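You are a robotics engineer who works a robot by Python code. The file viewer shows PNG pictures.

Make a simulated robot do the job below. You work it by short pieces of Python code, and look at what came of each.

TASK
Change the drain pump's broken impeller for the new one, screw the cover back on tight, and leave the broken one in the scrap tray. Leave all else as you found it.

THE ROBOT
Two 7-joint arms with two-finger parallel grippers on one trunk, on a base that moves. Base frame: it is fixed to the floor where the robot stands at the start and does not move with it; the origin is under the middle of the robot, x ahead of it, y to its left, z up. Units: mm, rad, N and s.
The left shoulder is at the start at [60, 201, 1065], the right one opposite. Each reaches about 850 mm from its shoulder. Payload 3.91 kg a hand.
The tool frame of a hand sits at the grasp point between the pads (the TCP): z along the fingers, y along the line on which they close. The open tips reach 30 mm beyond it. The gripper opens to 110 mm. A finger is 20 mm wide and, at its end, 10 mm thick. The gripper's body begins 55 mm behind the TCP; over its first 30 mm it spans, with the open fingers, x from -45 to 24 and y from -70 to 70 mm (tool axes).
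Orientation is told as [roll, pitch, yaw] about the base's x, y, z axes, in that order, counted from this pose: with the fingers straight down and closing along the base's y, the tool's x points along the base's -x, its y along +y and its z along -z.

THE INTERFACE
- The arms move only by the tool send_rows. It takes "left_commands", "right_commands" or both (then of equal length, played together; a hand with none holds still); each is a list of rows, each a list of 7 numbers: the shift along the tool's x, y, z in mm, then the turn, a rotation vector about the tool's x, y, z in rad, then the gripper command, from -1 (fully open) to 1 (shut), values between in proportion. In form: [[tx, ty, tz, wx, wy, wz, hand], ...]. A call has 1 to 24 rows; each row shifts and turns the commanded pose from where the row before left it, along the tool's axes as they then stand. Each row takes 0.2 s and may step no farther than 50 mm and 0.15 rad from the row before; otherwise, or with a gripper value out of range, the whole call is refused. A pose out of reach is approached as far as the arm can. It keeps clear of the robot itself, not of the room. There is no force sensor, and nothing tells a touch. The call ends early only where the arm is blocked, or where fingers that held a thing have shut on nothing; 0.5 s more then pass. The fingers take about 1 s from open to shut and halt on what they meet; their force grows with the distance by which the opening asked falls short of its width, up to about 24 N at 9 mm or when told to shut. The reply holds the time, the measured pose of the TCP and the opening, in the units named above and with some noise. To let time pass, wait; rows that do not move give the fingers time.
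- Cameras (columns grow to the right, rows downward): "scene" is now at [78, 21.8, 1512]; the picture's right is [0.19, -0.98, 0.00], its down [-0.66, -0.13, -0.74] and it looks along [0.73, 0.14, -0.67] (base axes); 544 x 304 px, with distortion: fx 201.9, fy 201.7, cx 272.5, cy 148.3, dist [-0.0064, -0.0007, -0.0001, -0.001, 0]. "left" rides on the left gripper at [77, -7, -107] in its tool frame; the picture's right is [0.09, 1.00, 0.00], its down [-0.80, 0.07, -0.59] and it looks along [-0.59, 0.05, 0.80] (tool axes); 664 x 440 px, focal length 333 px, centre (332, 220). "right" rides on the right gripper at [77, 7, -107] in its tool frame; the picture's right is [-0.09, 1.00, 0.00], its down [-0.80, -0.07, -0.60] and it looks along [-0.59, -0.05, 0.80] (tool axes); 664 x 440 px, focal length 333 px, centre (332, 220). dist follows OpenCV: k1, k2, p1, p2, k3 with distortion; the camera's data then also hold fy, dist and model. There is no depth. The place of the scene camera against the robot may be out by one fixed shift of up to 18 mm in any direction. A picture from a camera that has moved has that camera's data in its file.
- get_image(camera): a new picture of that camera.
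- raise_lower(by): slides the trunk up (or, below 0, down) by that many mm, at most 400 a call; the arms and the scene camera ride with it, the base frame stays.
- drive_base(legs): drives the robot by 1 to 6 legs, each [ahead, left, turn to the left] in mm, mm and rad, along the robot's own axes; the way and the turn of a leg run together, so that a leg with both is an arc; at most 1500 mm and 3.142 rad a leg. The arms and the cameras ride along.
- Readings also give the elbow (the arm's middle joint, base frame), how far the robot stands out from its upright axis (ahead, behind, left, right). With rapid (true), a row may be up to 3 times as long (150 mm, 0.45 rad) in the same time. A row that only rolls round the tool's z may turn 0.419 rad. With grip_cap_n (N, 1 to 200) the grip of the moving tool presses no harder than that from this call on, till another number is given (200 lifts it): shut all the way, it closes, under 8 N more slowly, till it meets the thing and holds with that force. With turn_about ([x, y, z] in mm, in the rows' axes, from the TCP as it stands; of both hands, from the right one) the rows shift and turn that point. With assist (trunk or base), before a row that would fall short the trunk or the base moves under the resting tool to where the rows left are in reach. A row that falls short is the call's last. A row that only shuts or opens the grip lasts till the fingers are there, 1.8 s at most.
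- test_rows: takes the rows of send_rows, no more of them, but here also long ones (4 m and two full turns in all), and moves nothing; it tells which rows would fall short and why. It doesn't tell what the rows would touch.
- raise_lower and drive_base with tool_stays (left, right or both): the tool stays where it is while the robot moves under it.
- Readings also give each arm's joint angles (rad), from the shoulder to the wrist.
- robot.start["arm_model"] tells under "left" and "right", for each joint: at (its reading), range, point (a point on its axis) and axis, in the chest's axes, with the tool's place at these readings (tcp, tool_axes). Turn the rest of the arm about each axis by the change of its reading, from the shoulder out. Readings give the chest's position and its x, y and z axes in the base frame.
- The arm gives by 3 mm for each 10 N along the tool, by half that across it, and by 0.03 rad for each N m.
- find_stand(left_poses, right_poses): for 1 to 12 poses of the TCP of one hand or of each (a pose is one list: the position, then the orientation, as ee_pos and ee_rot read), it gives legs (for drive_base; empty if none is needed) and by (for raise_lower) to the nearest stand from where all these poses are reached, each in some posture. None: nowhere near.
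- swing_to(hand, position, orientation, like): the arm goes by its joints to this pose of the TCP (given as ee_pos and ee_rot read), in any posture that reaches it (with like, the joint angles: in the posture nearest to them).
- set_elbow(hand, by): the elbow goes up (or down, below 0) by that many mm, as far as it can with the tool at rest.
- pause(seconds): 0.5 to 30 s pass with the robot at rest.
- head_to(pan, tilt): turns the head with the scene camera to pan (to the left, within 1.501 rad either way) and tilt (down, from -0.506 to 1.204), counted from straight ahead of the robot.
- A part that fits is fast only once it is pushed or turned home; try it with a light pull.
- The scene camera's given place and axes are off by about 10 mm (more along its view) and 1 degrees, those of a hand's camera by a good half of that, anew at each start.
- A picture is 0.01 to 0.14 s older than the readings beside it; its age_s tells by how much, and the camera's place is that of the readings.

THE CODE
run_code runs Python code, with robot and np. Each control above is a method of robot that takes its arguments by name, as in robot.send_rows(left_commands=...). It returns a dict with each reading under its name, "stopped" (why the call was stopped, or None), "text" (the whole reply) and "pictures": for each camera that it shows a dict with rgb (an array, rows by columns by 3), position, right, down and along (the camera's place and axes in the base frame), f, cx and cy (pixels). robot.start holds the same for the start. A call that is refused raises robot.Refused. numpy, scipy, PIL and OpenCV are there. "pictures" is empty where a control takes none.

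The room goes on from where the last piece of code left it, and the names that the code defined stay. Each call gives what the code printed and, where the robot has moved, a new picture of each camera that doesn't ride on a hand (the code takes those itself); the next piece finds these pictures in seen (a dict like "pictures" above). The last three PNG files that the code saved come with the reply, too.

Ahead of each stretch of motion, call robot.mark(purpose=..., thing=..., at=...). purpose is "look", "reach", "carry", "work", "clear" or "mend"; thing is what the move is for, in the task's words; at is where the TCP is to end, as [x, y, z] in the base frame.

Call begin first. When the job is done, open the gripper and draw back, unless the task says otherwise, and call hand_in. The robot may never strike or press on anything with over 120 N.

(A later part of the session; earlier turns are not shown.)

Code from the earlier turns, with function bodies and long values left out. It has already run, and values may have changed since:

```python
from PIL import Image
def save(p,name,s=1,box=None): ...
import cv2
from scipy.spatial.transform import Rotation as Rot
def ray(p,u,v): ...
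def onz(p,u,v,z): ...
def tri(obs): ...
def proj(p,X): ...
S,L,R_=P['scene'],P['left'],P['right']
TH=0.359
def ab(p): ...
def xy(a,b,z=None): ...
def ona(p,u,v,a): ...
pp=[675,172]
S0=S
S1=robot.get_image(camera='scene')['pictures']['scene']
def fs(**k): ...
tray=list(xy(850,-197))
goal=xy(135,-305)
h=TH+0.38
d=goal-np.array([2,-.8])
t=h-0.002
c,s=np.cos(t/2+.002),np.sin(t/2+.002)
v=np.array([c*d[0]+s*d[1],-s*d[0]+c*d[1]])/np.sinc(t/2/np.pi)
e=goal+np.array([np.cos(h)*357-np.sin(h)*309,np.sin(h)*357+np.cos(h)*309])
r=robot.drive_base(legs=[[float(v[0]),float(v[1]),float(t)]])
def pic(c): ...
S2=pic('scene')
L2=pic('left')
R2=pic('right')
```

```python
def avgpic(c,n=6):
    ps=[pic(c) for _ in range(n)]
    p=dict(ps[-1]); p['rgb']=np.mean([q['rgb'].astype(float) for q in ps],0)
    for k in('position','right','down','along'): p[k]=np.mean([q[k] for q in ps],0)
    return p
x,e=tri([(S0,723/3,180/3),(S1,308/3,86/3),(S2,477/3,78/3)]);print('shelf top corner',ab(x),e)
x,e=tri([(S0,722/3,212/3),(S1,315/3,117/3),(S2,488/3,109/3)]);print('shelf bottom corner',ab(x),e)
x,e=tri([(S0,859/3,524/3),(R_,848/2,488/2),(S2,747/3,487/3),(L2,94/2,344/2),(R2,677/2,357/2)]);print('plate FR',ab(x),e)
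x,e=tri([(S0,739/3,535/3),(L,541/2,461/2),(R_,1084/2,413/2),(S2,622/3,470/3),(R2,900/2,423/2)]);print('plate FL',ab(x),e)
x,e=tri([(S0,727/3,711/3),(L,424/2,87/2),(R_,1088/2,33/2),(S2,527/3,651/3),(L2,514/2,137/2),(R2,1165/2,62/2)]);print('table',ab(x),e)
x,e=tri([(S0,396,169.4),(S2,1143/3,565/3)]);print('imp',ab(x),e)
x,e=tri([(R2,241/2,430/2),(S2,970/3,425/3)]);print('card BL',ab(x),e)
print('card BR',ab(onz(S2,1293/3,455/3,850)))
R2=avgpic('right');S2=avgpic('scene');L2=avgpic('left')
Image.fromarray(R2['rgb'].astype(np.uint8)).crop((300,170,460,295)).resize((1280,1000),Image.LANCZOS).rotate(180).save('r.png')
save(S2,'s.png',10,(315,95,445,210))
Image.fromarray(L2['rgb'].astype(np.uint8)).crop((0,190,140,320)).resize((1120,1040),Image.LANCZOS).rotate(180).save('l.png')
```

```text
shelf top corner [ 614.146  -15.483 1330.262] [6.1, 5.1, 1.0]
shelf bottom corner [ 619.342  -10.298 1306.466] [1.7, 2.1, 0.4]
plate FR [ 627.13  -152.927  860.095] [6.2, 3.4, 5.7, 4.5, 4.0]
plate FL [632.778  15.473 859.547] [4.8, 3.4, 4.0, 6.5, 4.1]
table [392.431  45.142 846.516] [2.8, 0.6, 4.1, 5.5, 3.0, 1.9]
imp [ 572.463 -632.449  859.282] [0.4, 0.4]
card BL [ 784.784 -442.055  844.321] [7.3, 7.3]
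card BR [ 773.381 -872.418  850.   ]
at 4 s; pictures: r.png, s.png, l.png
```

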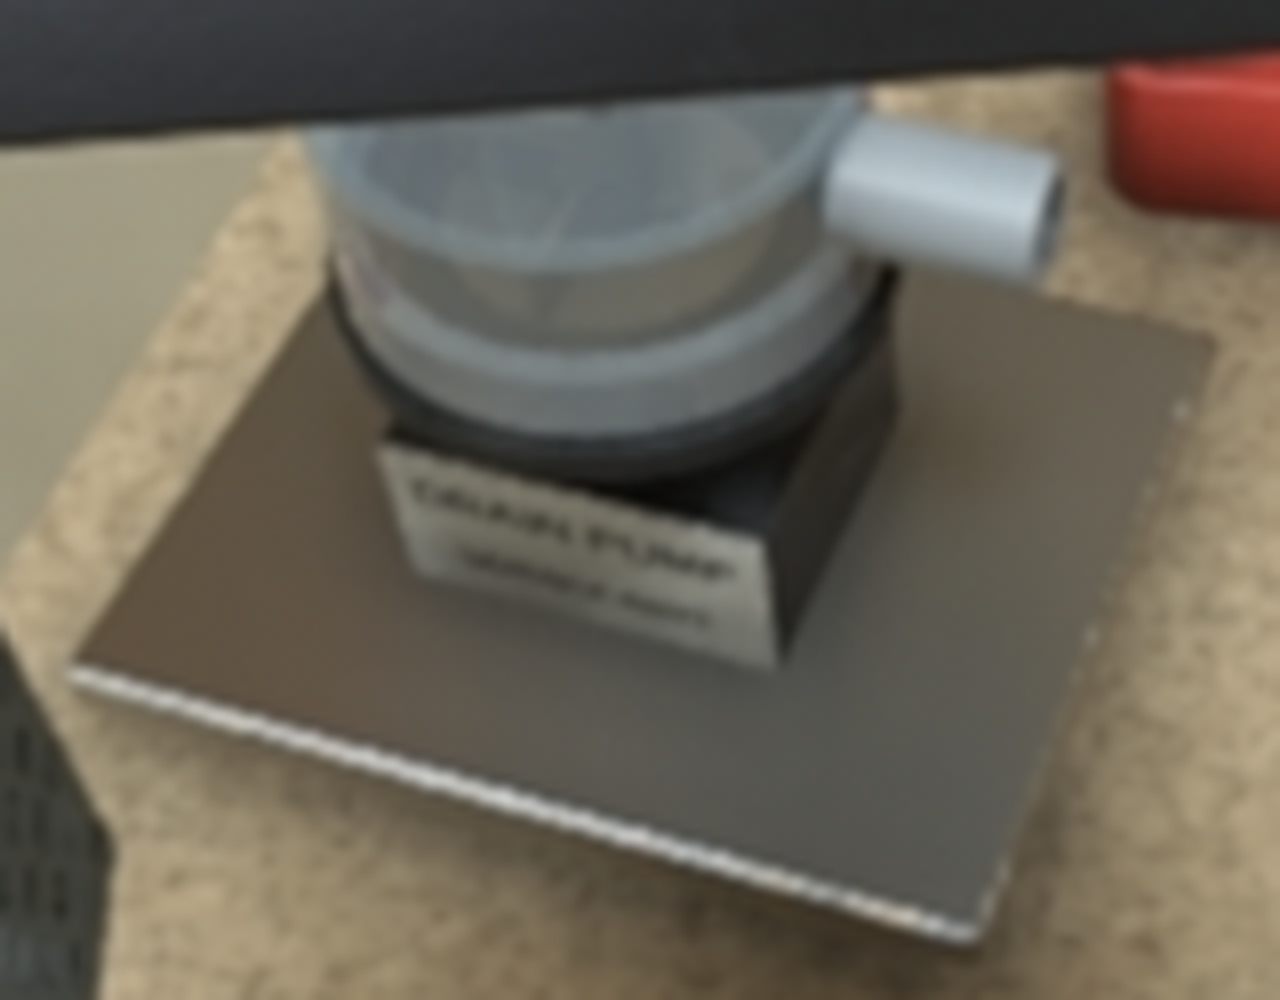

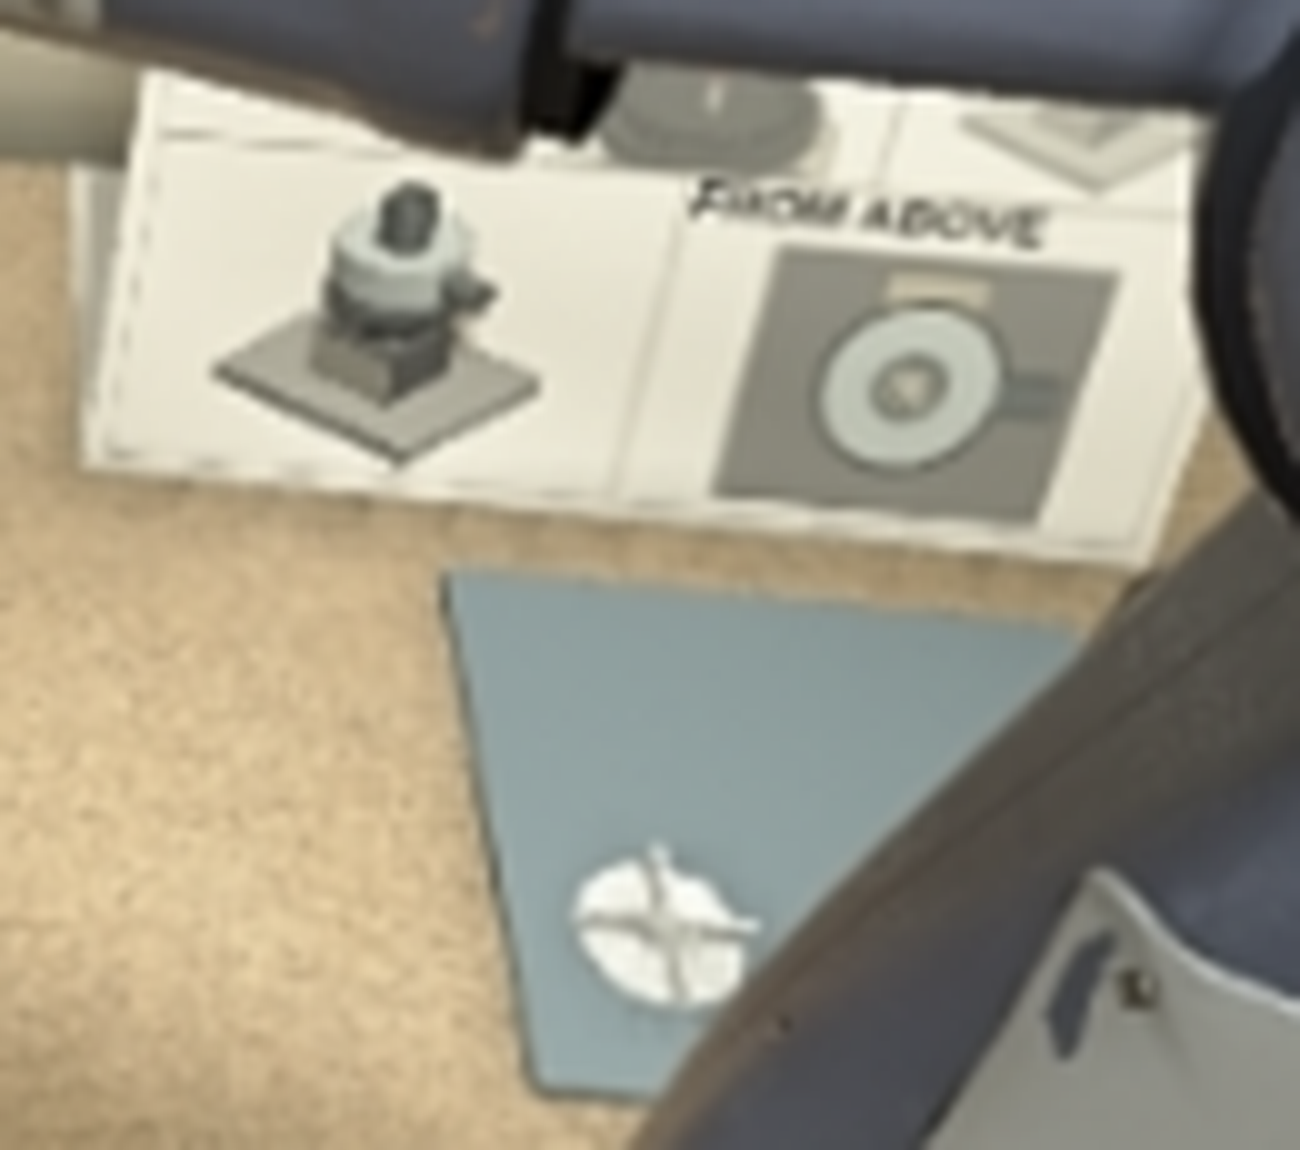

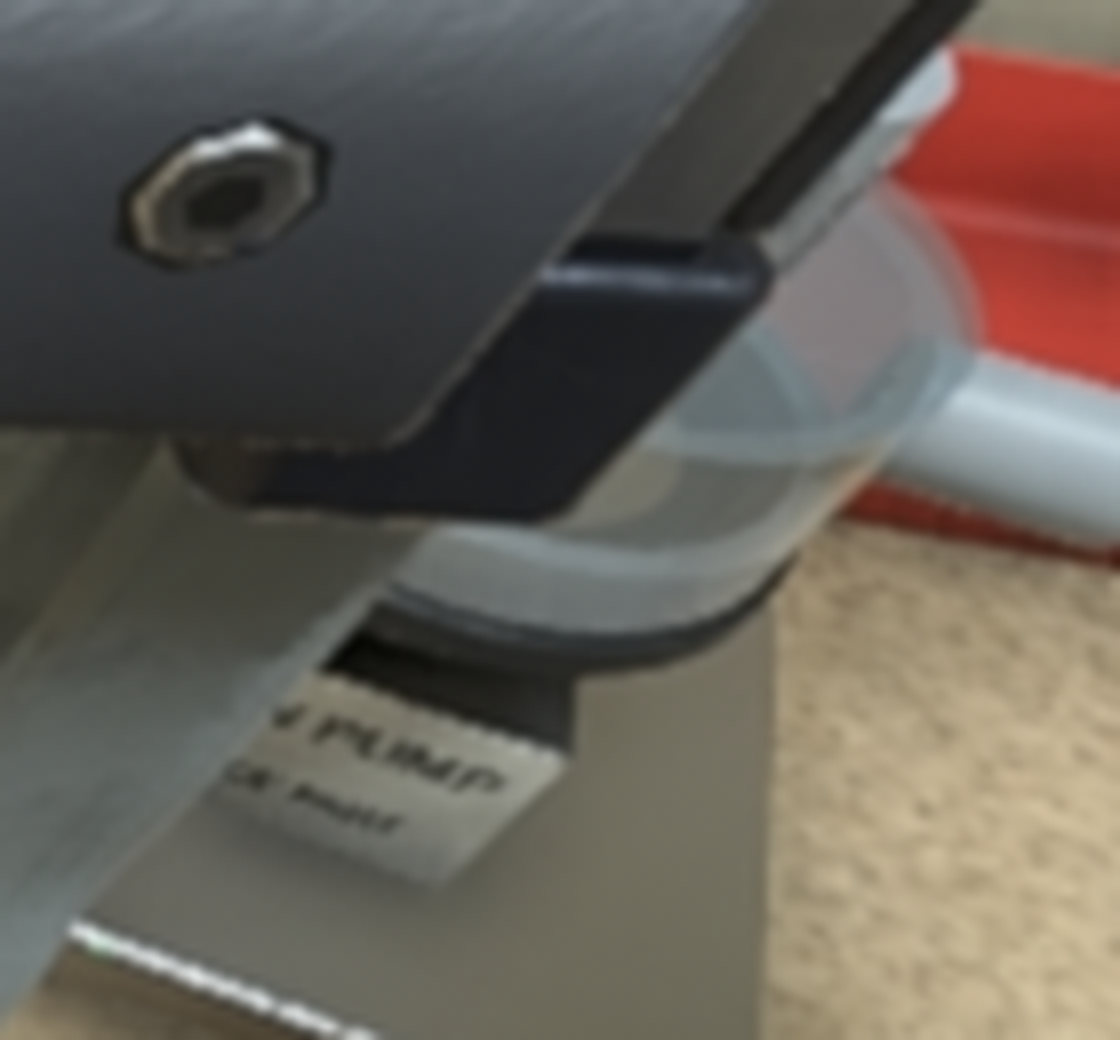

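```python
from scipy.spatial.transform import Slerp
from scipy.interpolate import PchipInterpolator
R0=np.diag([-1.,1,-1])
def Rm(rpy): return Rot.from_euler('xyz',rpy).as_matrix()@R0
def rpy_of(R): return Rot.from_matrix(R@R0).as_euler('xyz')
def state(n=6):
    rs=[robot.get_image(camera='scene') for _ in range(n)]
    return rs
r=robot.get_image(camera='scene'); print([k for k in r])
def meas(h,n=8):
    rs=[robot.get_image(camera='scene') for _ in range(n)]
    p=np.mean([q[h+'_ee_pos'] for q in rs],0)
    R=Rot.from_matrix([Rm(q[h+'_ee_rot']) for q in rs]).mean().as_matrix()
    return p,R
try:
    for h in('left','right'):
        p,R=meas(h);print(h,p,ab(p),rpy_of(R))
except Exception as e: print('err',e)
# pump geometry
def ruv(x,y): return 460-x/8,295-y/8
def luv(x,y): return 140-x/8,320-y/8
for n,o in dict(lblTR=[(R2,*ruv(765,540)),(L2,*luv(570,755))],lblBR=[(R2,*ruv(778,670)),(L2,*luv(435,890))],
   outlet=[(R2,*ruv(1048,218)),(S0,282.8,147),(S1,599/3,355/3)]).items():
    x,e=tri(o);print(n,ab(x),e)
for uv in [(70,675),(975,940),(1215,345)]: print(ab(onz(R2,*ruv(*uv),859)))
```

```text
['stopped', 'text', 'taken', 'pictures']
err 'left_ee_pos'
lblTR [ 670.893 -102.32   900.122] [0.0, 0.0]
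lblBR [ 669.615 -102.325  863.44 ] [0.2, 0.2]
outlet [ 688.295 -145.945  959.606] [8.7, 5.0, 7.5]
[634.801  20.588 859.   ]
[ 630.24  -151.317  859.   ]
[ 771.549 -156.801  859.   ]
at 4 s; pictures: none, as the robot has not moved
```

```python
CMD={'left':(np.array([287.7,233.9,1138.0]),Rm([-0.002,0.001,0.742])),'right':(np.array([536.0,-12.6,1145.4]),Rm([-0.002,0,0.739]))}
GR={'left':-1.,'right':-1.}
def poses_to_rows(h,poses):
    p,R=CMD[h];rows=[]
    for q,Q,g in poses:
        rows.append([float(x) for x in list(R.T@(q-p))+list(Rot.from_matrix(R.T@Q).as_rotvec())+[g]]);p,R=q,Q
    return rows
def path(h,wps,n,g=None,ease=True,start_rpy=None,knots=None):
    """wps: list of (pos, rpy) ; smooth path in position and (unwrapped) rpy"""
    p,R=CMD[h]; e0=rpy_of(R) if start_rpy is None else np.array(start_rpy,float)
    W=np.array([list(p)+list(e0)]+[list(a)+list(b) for a,b in wps],float)
    d=np.maximum(np.linalg.norm(np.diff(W[:,:3],axis=0),axis=1)/50,np.linalg.norm(np.diff(W[:,3:],axis=0),axis=1)/0.15)+1e-6
    s=np.r_[0,np.cumsum(d)]/d.sum() if knots is None else np.array(knots)
    f=PchipInterpolator(s,W)
    if ease and n>3:
        w=np.ones(n);w[0]=w[-1]=0.5
    else: w=np.ones(n)
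    t=np.cumsum(w)/w.sum()
    g0=GR[h]; g1=g0 if g is None else g
    return [(f(x)[:3],Rm(f(x)[3:]),float(g0+(g1-g0)*min(1,x*1.3))) for x in t]
LAST={}
def show(r):
    print('t',r['time'],'stopped',r['stopped'])
    for h in('left','right'):
        p=np.array(r[h+'_ee_pos']);R=Rm(r[h+'_ee_rot'])
        print(h,'ab',ab(p).round(1),'rot',r[h+'_ee_rot'],'err',(p-CMD[h][0]).round(1),Rot.from_matrix(R@CMD[h][1].T).as_rotvec().round(3),'w',r[h+'_gripper_width'],'\n   q',r[h+'_joint angles'],'elbow',ab(r[h+'_elbow']).round(0))
def go(left=None,right=None,test=False,quiet=False,**kw):
    global LAST
    a={}
    if left: a['left_commands']=poses_to_rows('left',left)
    if right: a['right_commands']=poses_to_rows('right',right)
    if test:
        for k,v in a.items():
            v=np.array(v);print(k,len(v),'max step',np.linalg.norm(v[:,:3],axis=1).max().round(1),np.linalg.norm(v[:,3:6],axis=1).max().round(3))
        r=robot.test_rows(**a);print(r['text']);return r
    r=robot.send_rows(**a,**kw)
    for h,ps in(('left',left),('right',right)):
        if ps: CMD[h]=(ps[-1][0].copy(),ps[-1][1].copy());GR[h]=ps[-1][2]
    LAST=r
    if not quiet: show(r)
    if r['stopped']: print(r['text'])
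    return r
def mark(purpose,thing,at): robot.mark(purpose=purpose,thing=thing,at=[float(x) for x in at])
def gw(w): return 1-2*w/110.
pr=path('right',[(xy(530,-400,1060),[0,-0.7,TH-0.7])],12)
pl=path('left',[(xy(560,-10,1070),[0,0,TH-0.55])],12)
go(pl,pr,test=True)
```

```text
left_commands 12 max step 23.1 0.085
right_commands 12 max step 20.0 0.117
every row is in reach
at 4 s; pictures: scene
```

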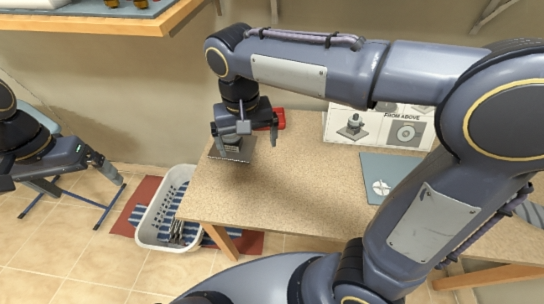

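```python
pr=path('right',[(xy(535,-410,1060),[0,-0.7,TH-0.7])],11)
pl=path('left',[(xy(590,-20,1050),[0,-0.3,TH-0.6])],11)
mark('reach','drain pump cover',pl[-1][0])
r=go(pl,pr)
S3=avgpic('scene');L3=avgpic('left');R3=avgpic('right');ST3=r
def saver(p,name,s=2,box=None):
    im=Image.fromarray(p['rgb'].clip(0,255).astype(np.uint8))
    if box: im=im.crop(box)
    im.resize((int(im.width*s),int(im.height*s)),Image.LANCZOS).rotate(180).save(name)
save(S3,'s.png',3);save(L3,'l.png',2);saver(R3,'r.png',2)
```

```text
t 7.1 stopped None
left ab [ 588.9  -19.8 1051.5] rot [0.001, -0.294, -0.241] err [-1.1 -0.2  1.5] [0.002 0.006 0.   ] w 110.0 
   q [-0.084, 0.534, 0.262, 1.517, -0.333, 1.0, -0.539] elbow [ 240.   49. 1340.]
right ab [ 534.2 -411.7 1058.8] rot [-0.002, -0.698, -0.337] err [-0.1 -1.9 -1.2] [-0.001  0.002  0.003] w 110.1 
   q [-0.7, 0.042, -0.192, 2.3, -1.065, 1.281, 2.114] elbow [ 316. -563. 1386.]
at 7 s; pictures: scene, s.png, l.png, r.png
```

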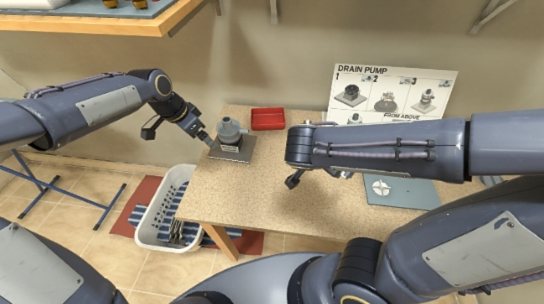

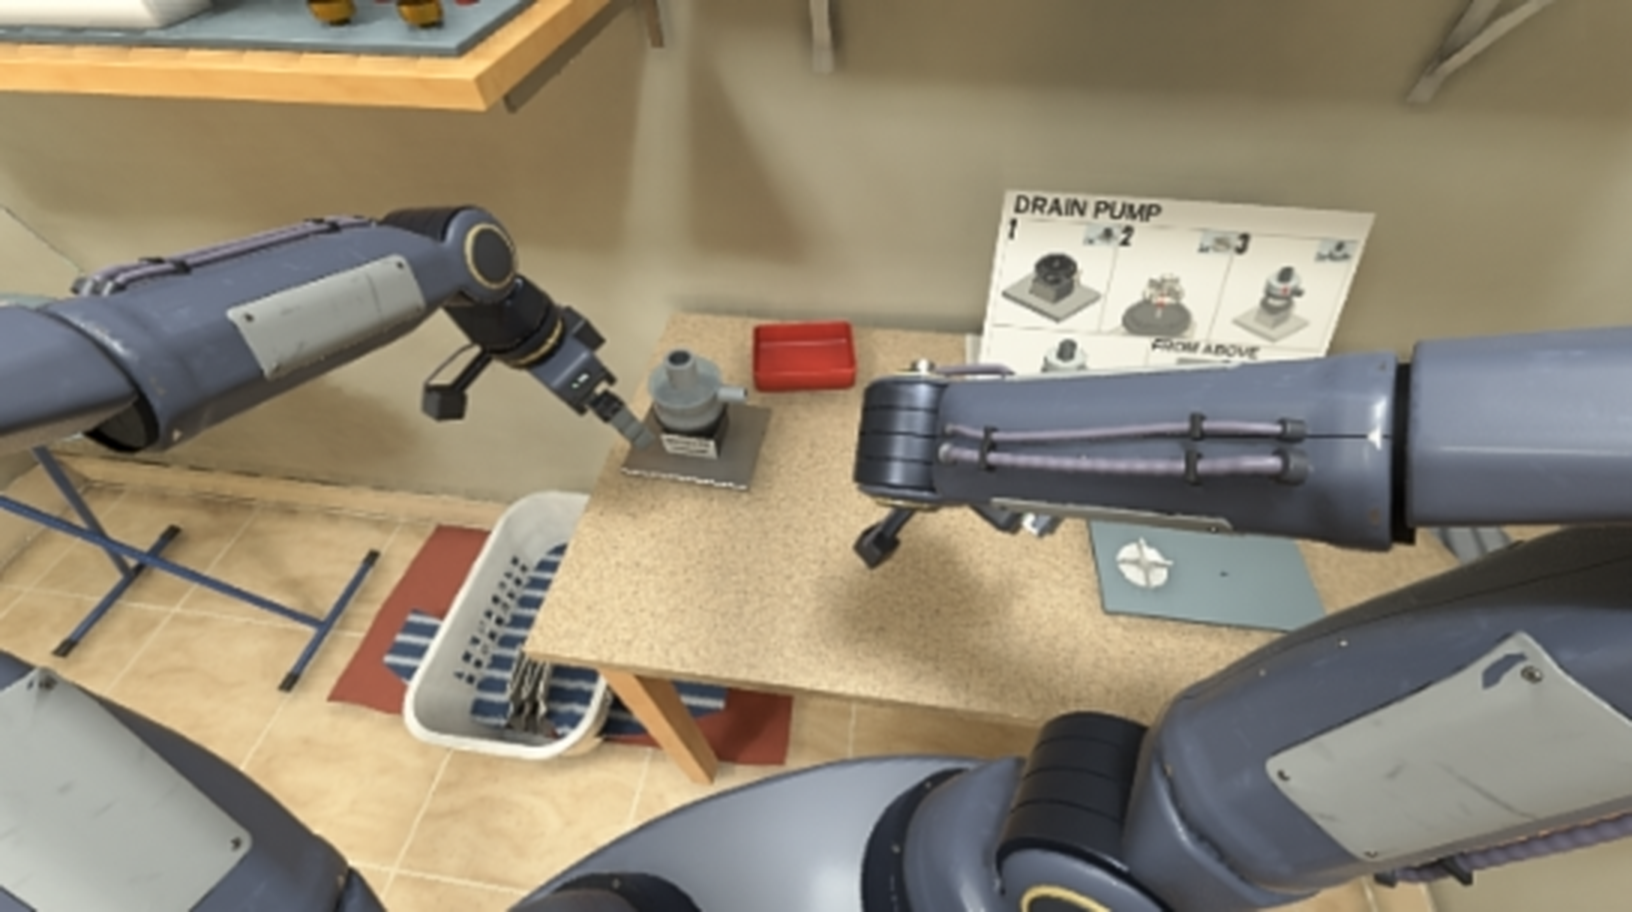

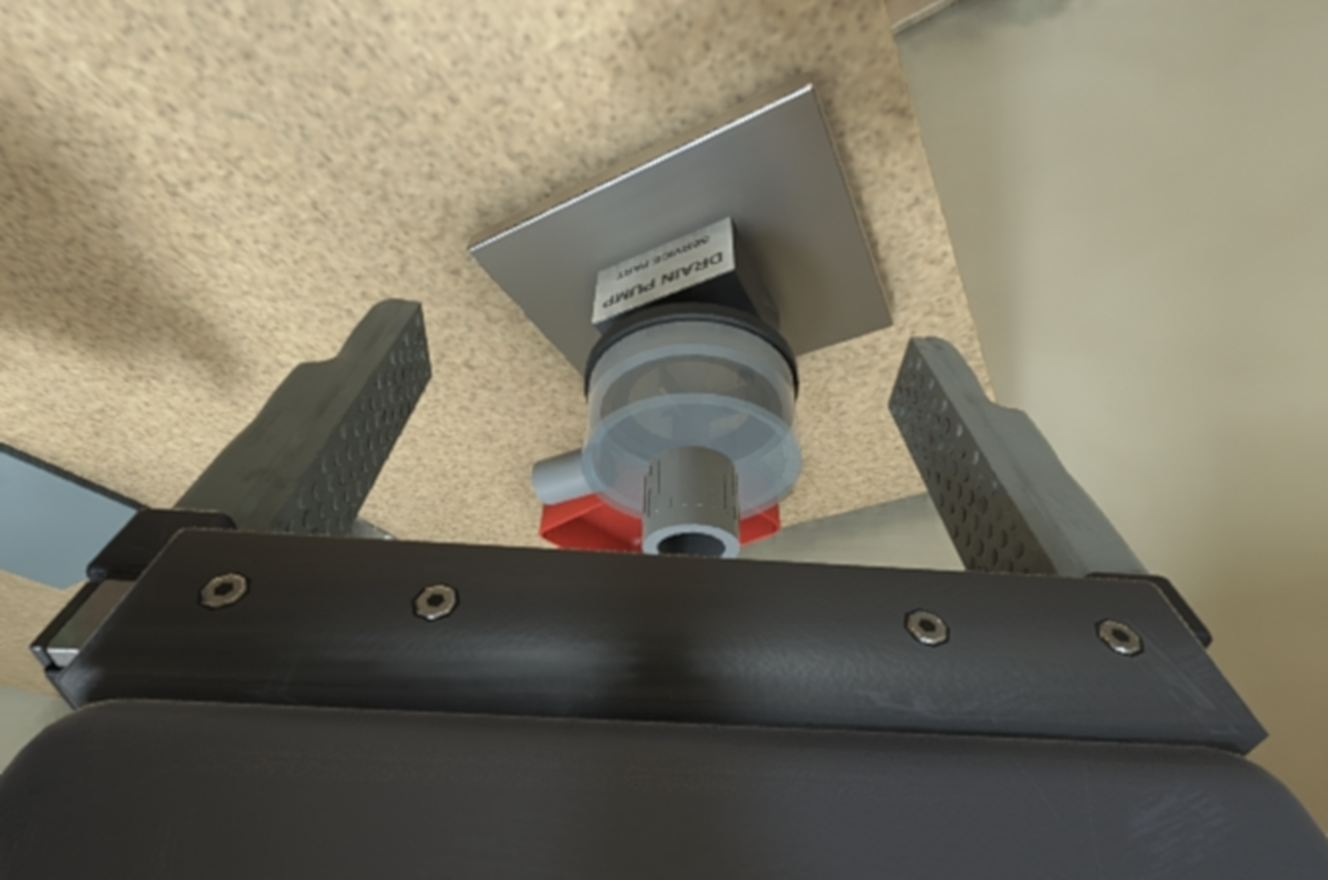

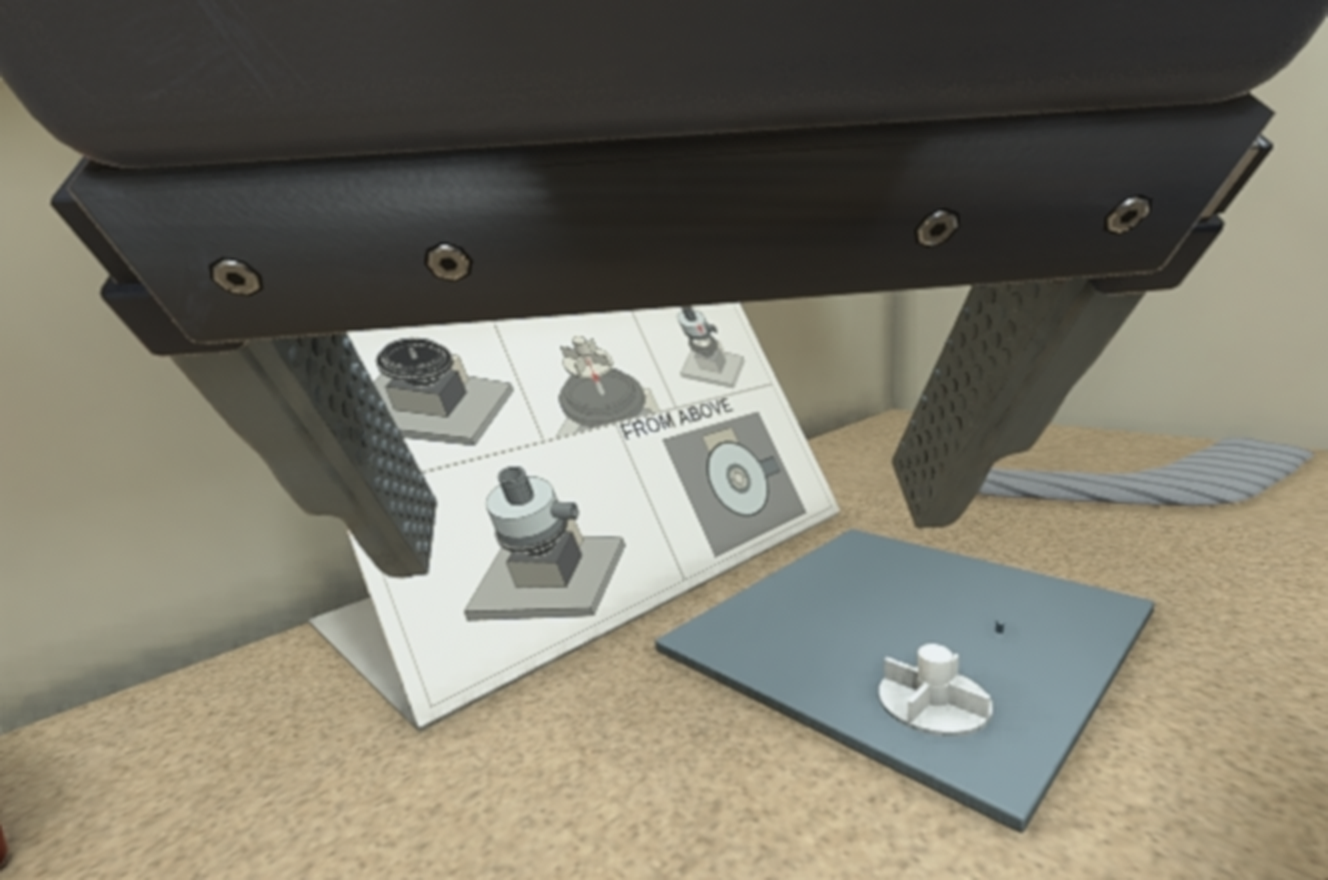

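```python
saver(R3,'r.png',7,(270,200,490,300))
saver(R3,'r2.png',10,(140,60,240,140))
saver(L3,'l.png',7,(250,100,420,285))
```

```text
at 7 s; pictures: r.png, r2.png, l.png
```

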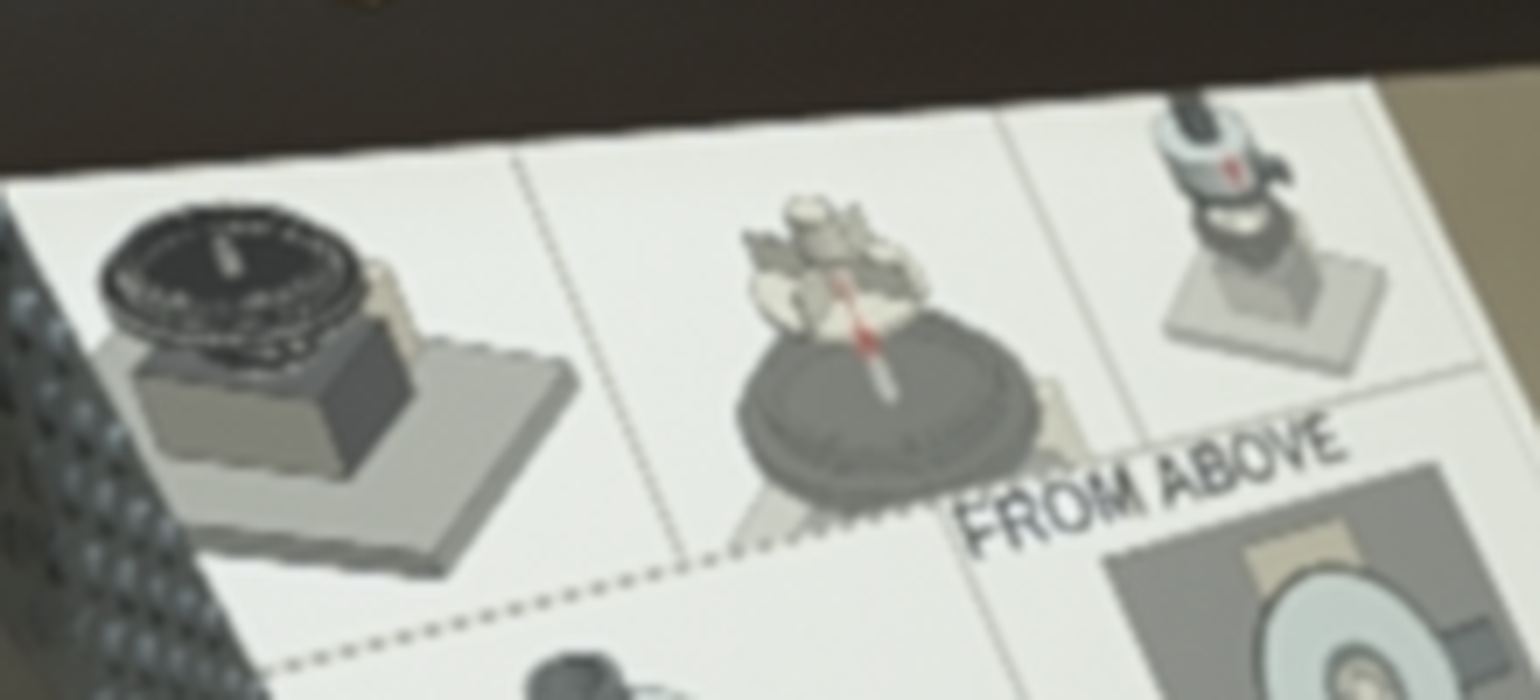

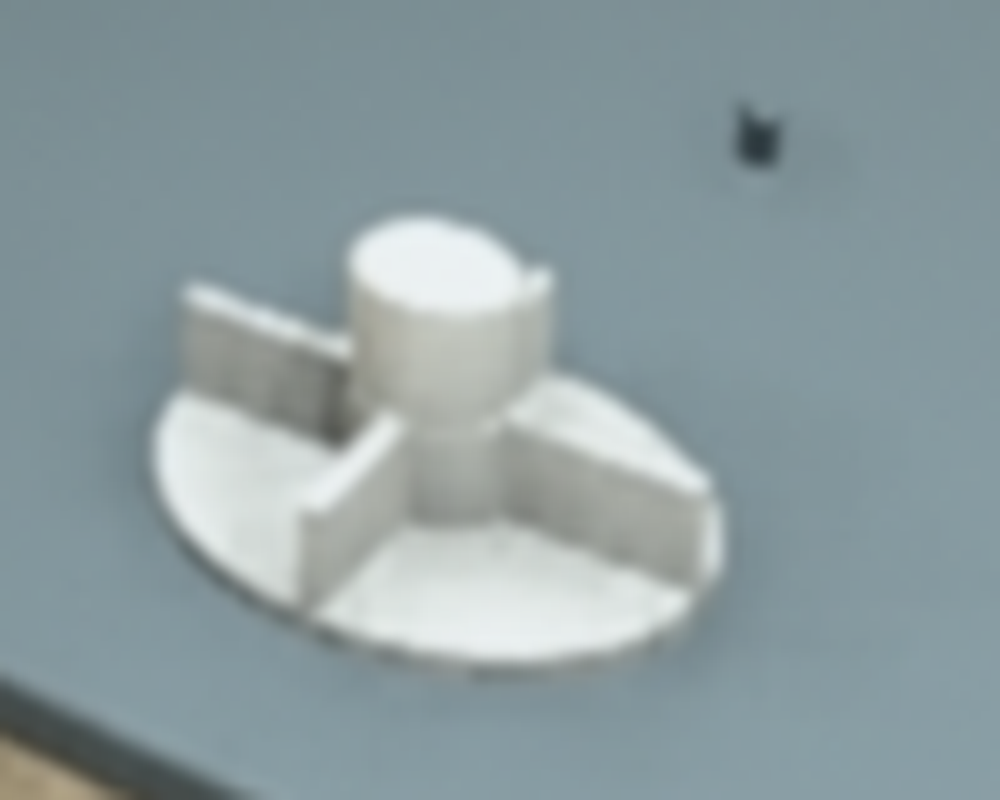

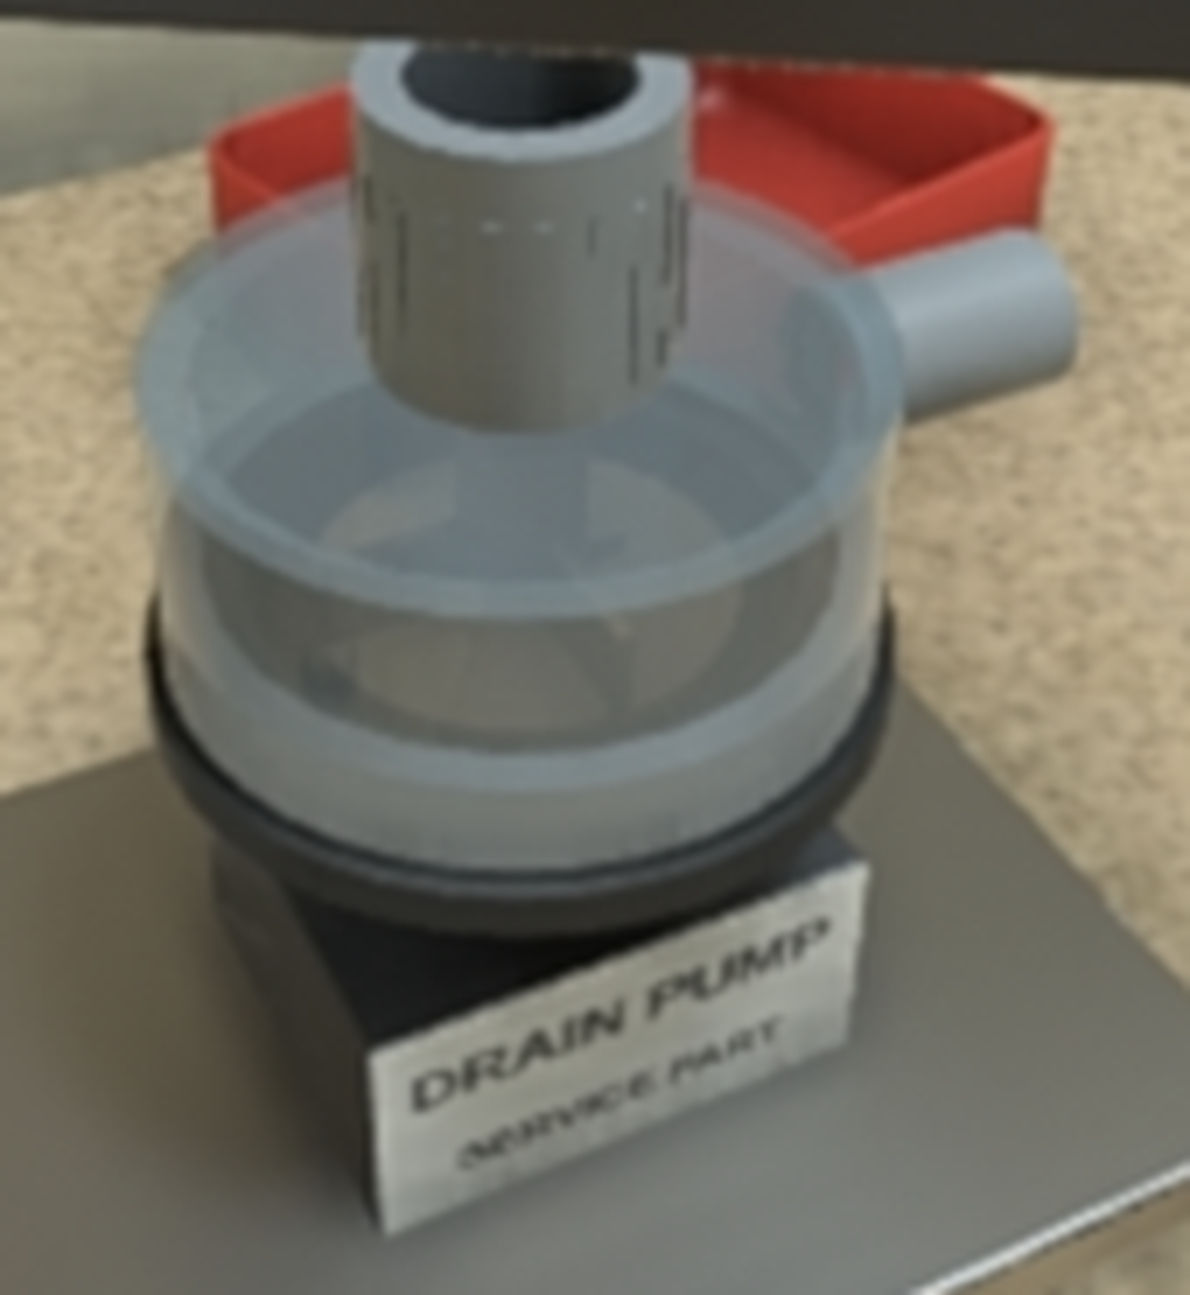

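```python
import time
t0=time.time()
ps=[pic('left') for _ in range(20)]
print(time.time()-t0,np.std([p['position'] for p in ps],0),np.std([p['along'] for p in ps],0),np.std([p['rgb'].astype(float) for p in ps],0).mean())
def camR(p):
    M=np.stack([p['right'],p['down'],p['along']],1);u,_,vt=np.linalg.svd(M);return u@vt
for h,p in(('left',L3),('right',R3)):
    Rt=Rm(ST3[h+'_ee_rot']);pt=np.array(ST3[h+'_ee_pos'])
    print(h,Rt.T@(p['position']-pt));print((Rt.T@camR(p)).T.round(4))
    print(proj(p,[pt+Rt@np.array(v) for v in[(10,-55,30),(-10,-55,30),(10,55,30),(-10,55,30)]])*2)
def ortho(p,z=850,a0=380,a1=950,b0=-800,b1=60,s=1.):
    A,B=np.meshgrid(np.arange(a1,a0,-1/s),np.arange(b1,b0,-1/s),indexing='ij')
    c,s_=np.cos(TH),np.sin(TH)
    X=np.stack([c*A-s_*B,s_*A+c*B,np.full_like(A,z)],-1).reshape(-1,3)
    uv=proj(p,X); uv[(X-p['position'])@p['along']<1]=-99
    uv=uv.reshape(A.shape+(2,)).astype(np.float32)
    return cv2.remap(p['rgb'].astype(np.float32),uv[...,0],uv[...,1],cv2.INTER_CUBIC).clip(0,255).astype(np.uint8)
Image.fromarray(np.vstack([np.hstack([ortho(L2),ortho(L3)]),np.hstack([ortho(R2),ortho(R3)])])).save('o.png')
```

```text
5.6874144077301025 [0. 0. 0.] [0. 0. 0.] 6.356399212196438
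left [  79.03    -7.62  -106.269]
[[ 0.088  0.996 -0.   ]
 [-0.8    0.07  -0.596]
 [-0.594  0.053  0.803]]
[[423.839 307.996]
 [434.357 384.518]
 [907.837 346.511]
 [883.285 417.594]]
right [  78.142    8.218 -107.989]
[[-0.086  0.996 -0.003]
 [-0.801 -0.071 -0.595]
 [-0.593 -0.049  0.804]]
[[415.776 340.781]
 [440.356 412.034]
 [896.721 302.391]
 [886.691 378.848]]
at 7 s; pictures: o.png
```

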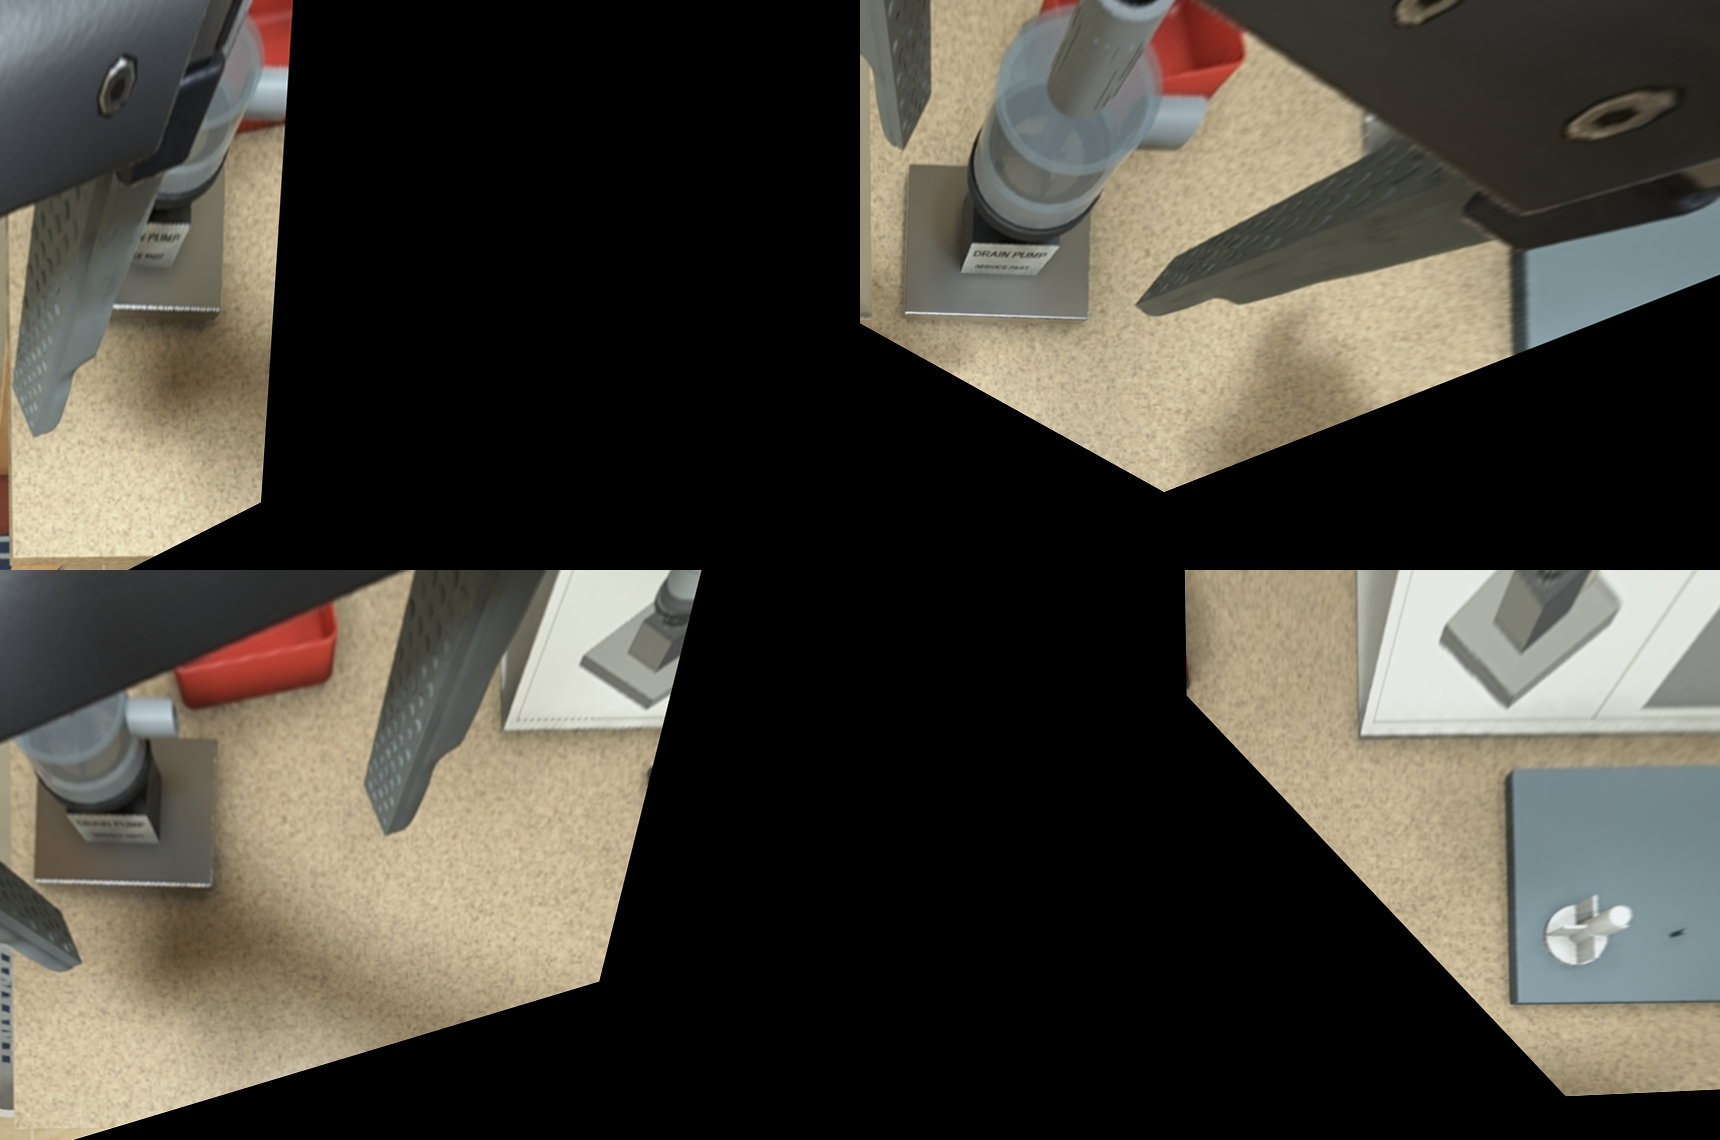

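```python
ST2={'left_ee_pos':[287.7,233.9,1138.0],'left_ee_rot':[-0.002,0.001,0.742],'right_ee_pos':[536.0,-12.6,1145.4],'right_ee_rot':[-0.002,0,0.739]}
V={'L0':('left',L,robot.start),'R0':('right',R_,robot.start),'L2':('left',L2,ST2),'R2':('right',R2,ST2),'L3':('left',L3,ST3),'R3':('right',R3,ST3)}
for k,(h,p,st) in V.items():
    Rt=Rm(st[h+'_ee_rot']);pt=np.array(st[h+'_ee_pos'])
    print(k,Rt.T@(p['position']-pt),Rot.from_matrix(Rt.T@camR(p)).as_rotvec().round(4))
print(robot.get_image(camera='left')['text'])
def band(im):
    g=cv2.cvtColor(im,cv2.COLOR_RGB2GRAY).astype(np.float32)
    return cv2.GaussianBlur(g,(0,0),0.9)-cv2.GaussianBlur(g,(0,0),4)
def tmask(im):
    hsv=cv2.cvtColor(cv2.GaussianBlur(im,(0,0),1.5),cv2.COLOR_RGB2HSV)
    m=(hsv[...,0]>12)&(hsv[...,0]<28)&(hsv[...,1]>40)&(hsv[...,2]>85)
    m[:,:25]=0;m[-22:]=0
    return m
OC={}
def match(k1,k2,hw=18,sr=22,step=22,thr=0.55):
    for k in(k1,k2):
        if k not in OC: o=ortho(V[k][1]);OC[k]=(band(o),tmask(o))
    (g1,m1),(g2,m2)=OC[k1],OC[k2];out=[]
    for i in range(hw+sr,g1.shape[0]-hw-sr,step):
        for j in range(hw+sr,g1.shape[1]-hw-sr,step):
            if m1[i-hw-4:i+hw+5,j-hw-4:j+hw+5].mean()<.99 or m2[i-hw-8:i+hw+9,j-hw-8:j+hw+9].mean()<.99: continue
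            c=cv2.matchTemplate(g2[i-hw-sr:i+hw+sr+1,j-hw-sr:j+hw+sr+1],g1[i-hw:i+hw+1,j-hw:j+hw+1],cv2.TM_CCOEFF_NORMED)
            y,x=np.unravel_index(c.argmax(),c.shape)
            if c[y,x]<thr or min(y,x)==0 or max(y,x)==2*sr: continue
            dy=y-sr+.5*(c[y-1,x]-c[y+1,x])/(c[y-1,x]-2*c[y,x]+c[y+1,x]);dx=x-sr+.5*(c[y,x-1]-c[y,x+1])/(c[y,x-1]-2*c[y,x]+c[y,x+1])
            out.append(list(proj(V[k1][1],xy(950-i,60-j,850))[0])+list(proj(V[k2][1],xy(950-i-dy,60-j-dx,850))[0])+[-dy,-dx,c[y,x]])
    return np.array(out)
import itertools
M={}
def matchall():
    for a,b in itertools.combinations(V,2):
        if (a,b) in M: continue
        m=match(a,b);M[a,b]=m
        if len(m): print(a,b,len(m),np.median(m[:,4:],0),m[:,4:6].std(0))
matchall()
save(L3,'l.png',4,(170,130,500,330));save(R3,'r.png',4,(170,130,500,330))
```

```text
L0 [  78.116   -7.    -105.266] [-0.515 -0.472  1.428]
R0 [  78.505    8.465 -106.56 ] [-0.484 -0.527  1.598]
L2 [  77.453   -5.412 -106.712] [-0.514 -0.469  1.43 ]
R2 [  78.236    7.762 -107.416] [-0.481 -0.526  1.596]
L3 [  79.03    -7.62  -106.269] [-0.516 -0.472  1.428]
R3 [  78.142    8.218 -107.989] [-0.485 -0.524  1.596]
taken
L0 R0 58 [-0.224  0.812  0.965] [0.656 1.255]
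L0 L2 18 [1.507 2.18  0.952] [0.124 0.177]
L0 R2 51 [0.571 0.168 0.949] [1.094 1.77 ]
L0 L3 22 [-2.014 -5.739  0.942] [0.599 1.022]
R0 L2 33 [2.139 0.412 0.968] [0.187 0.369]
R0 R2 120 [ 1.158 -0.784  0.944] [0.571 0.428]
R0 L3 60 [-2.315 -4.923  0.941] [0.552 0.436]
L2 R2 60 [-1.215 -0.994  0.965] [0.853 0.474]
L2 L3 11 [-3.53  -4.989  0.942] [0.369 0.528]
R2 L3 89 [-3.8   -3.542  0.955] [0.65  0.689]
R2 R3 38 [-7.436  2.985  0.975] [0.625 0.219]
L3 R3 22 [-2.374  4.455  0.886] [0.615 0.366]
at 7 s; pictures: l.png, r.png
```

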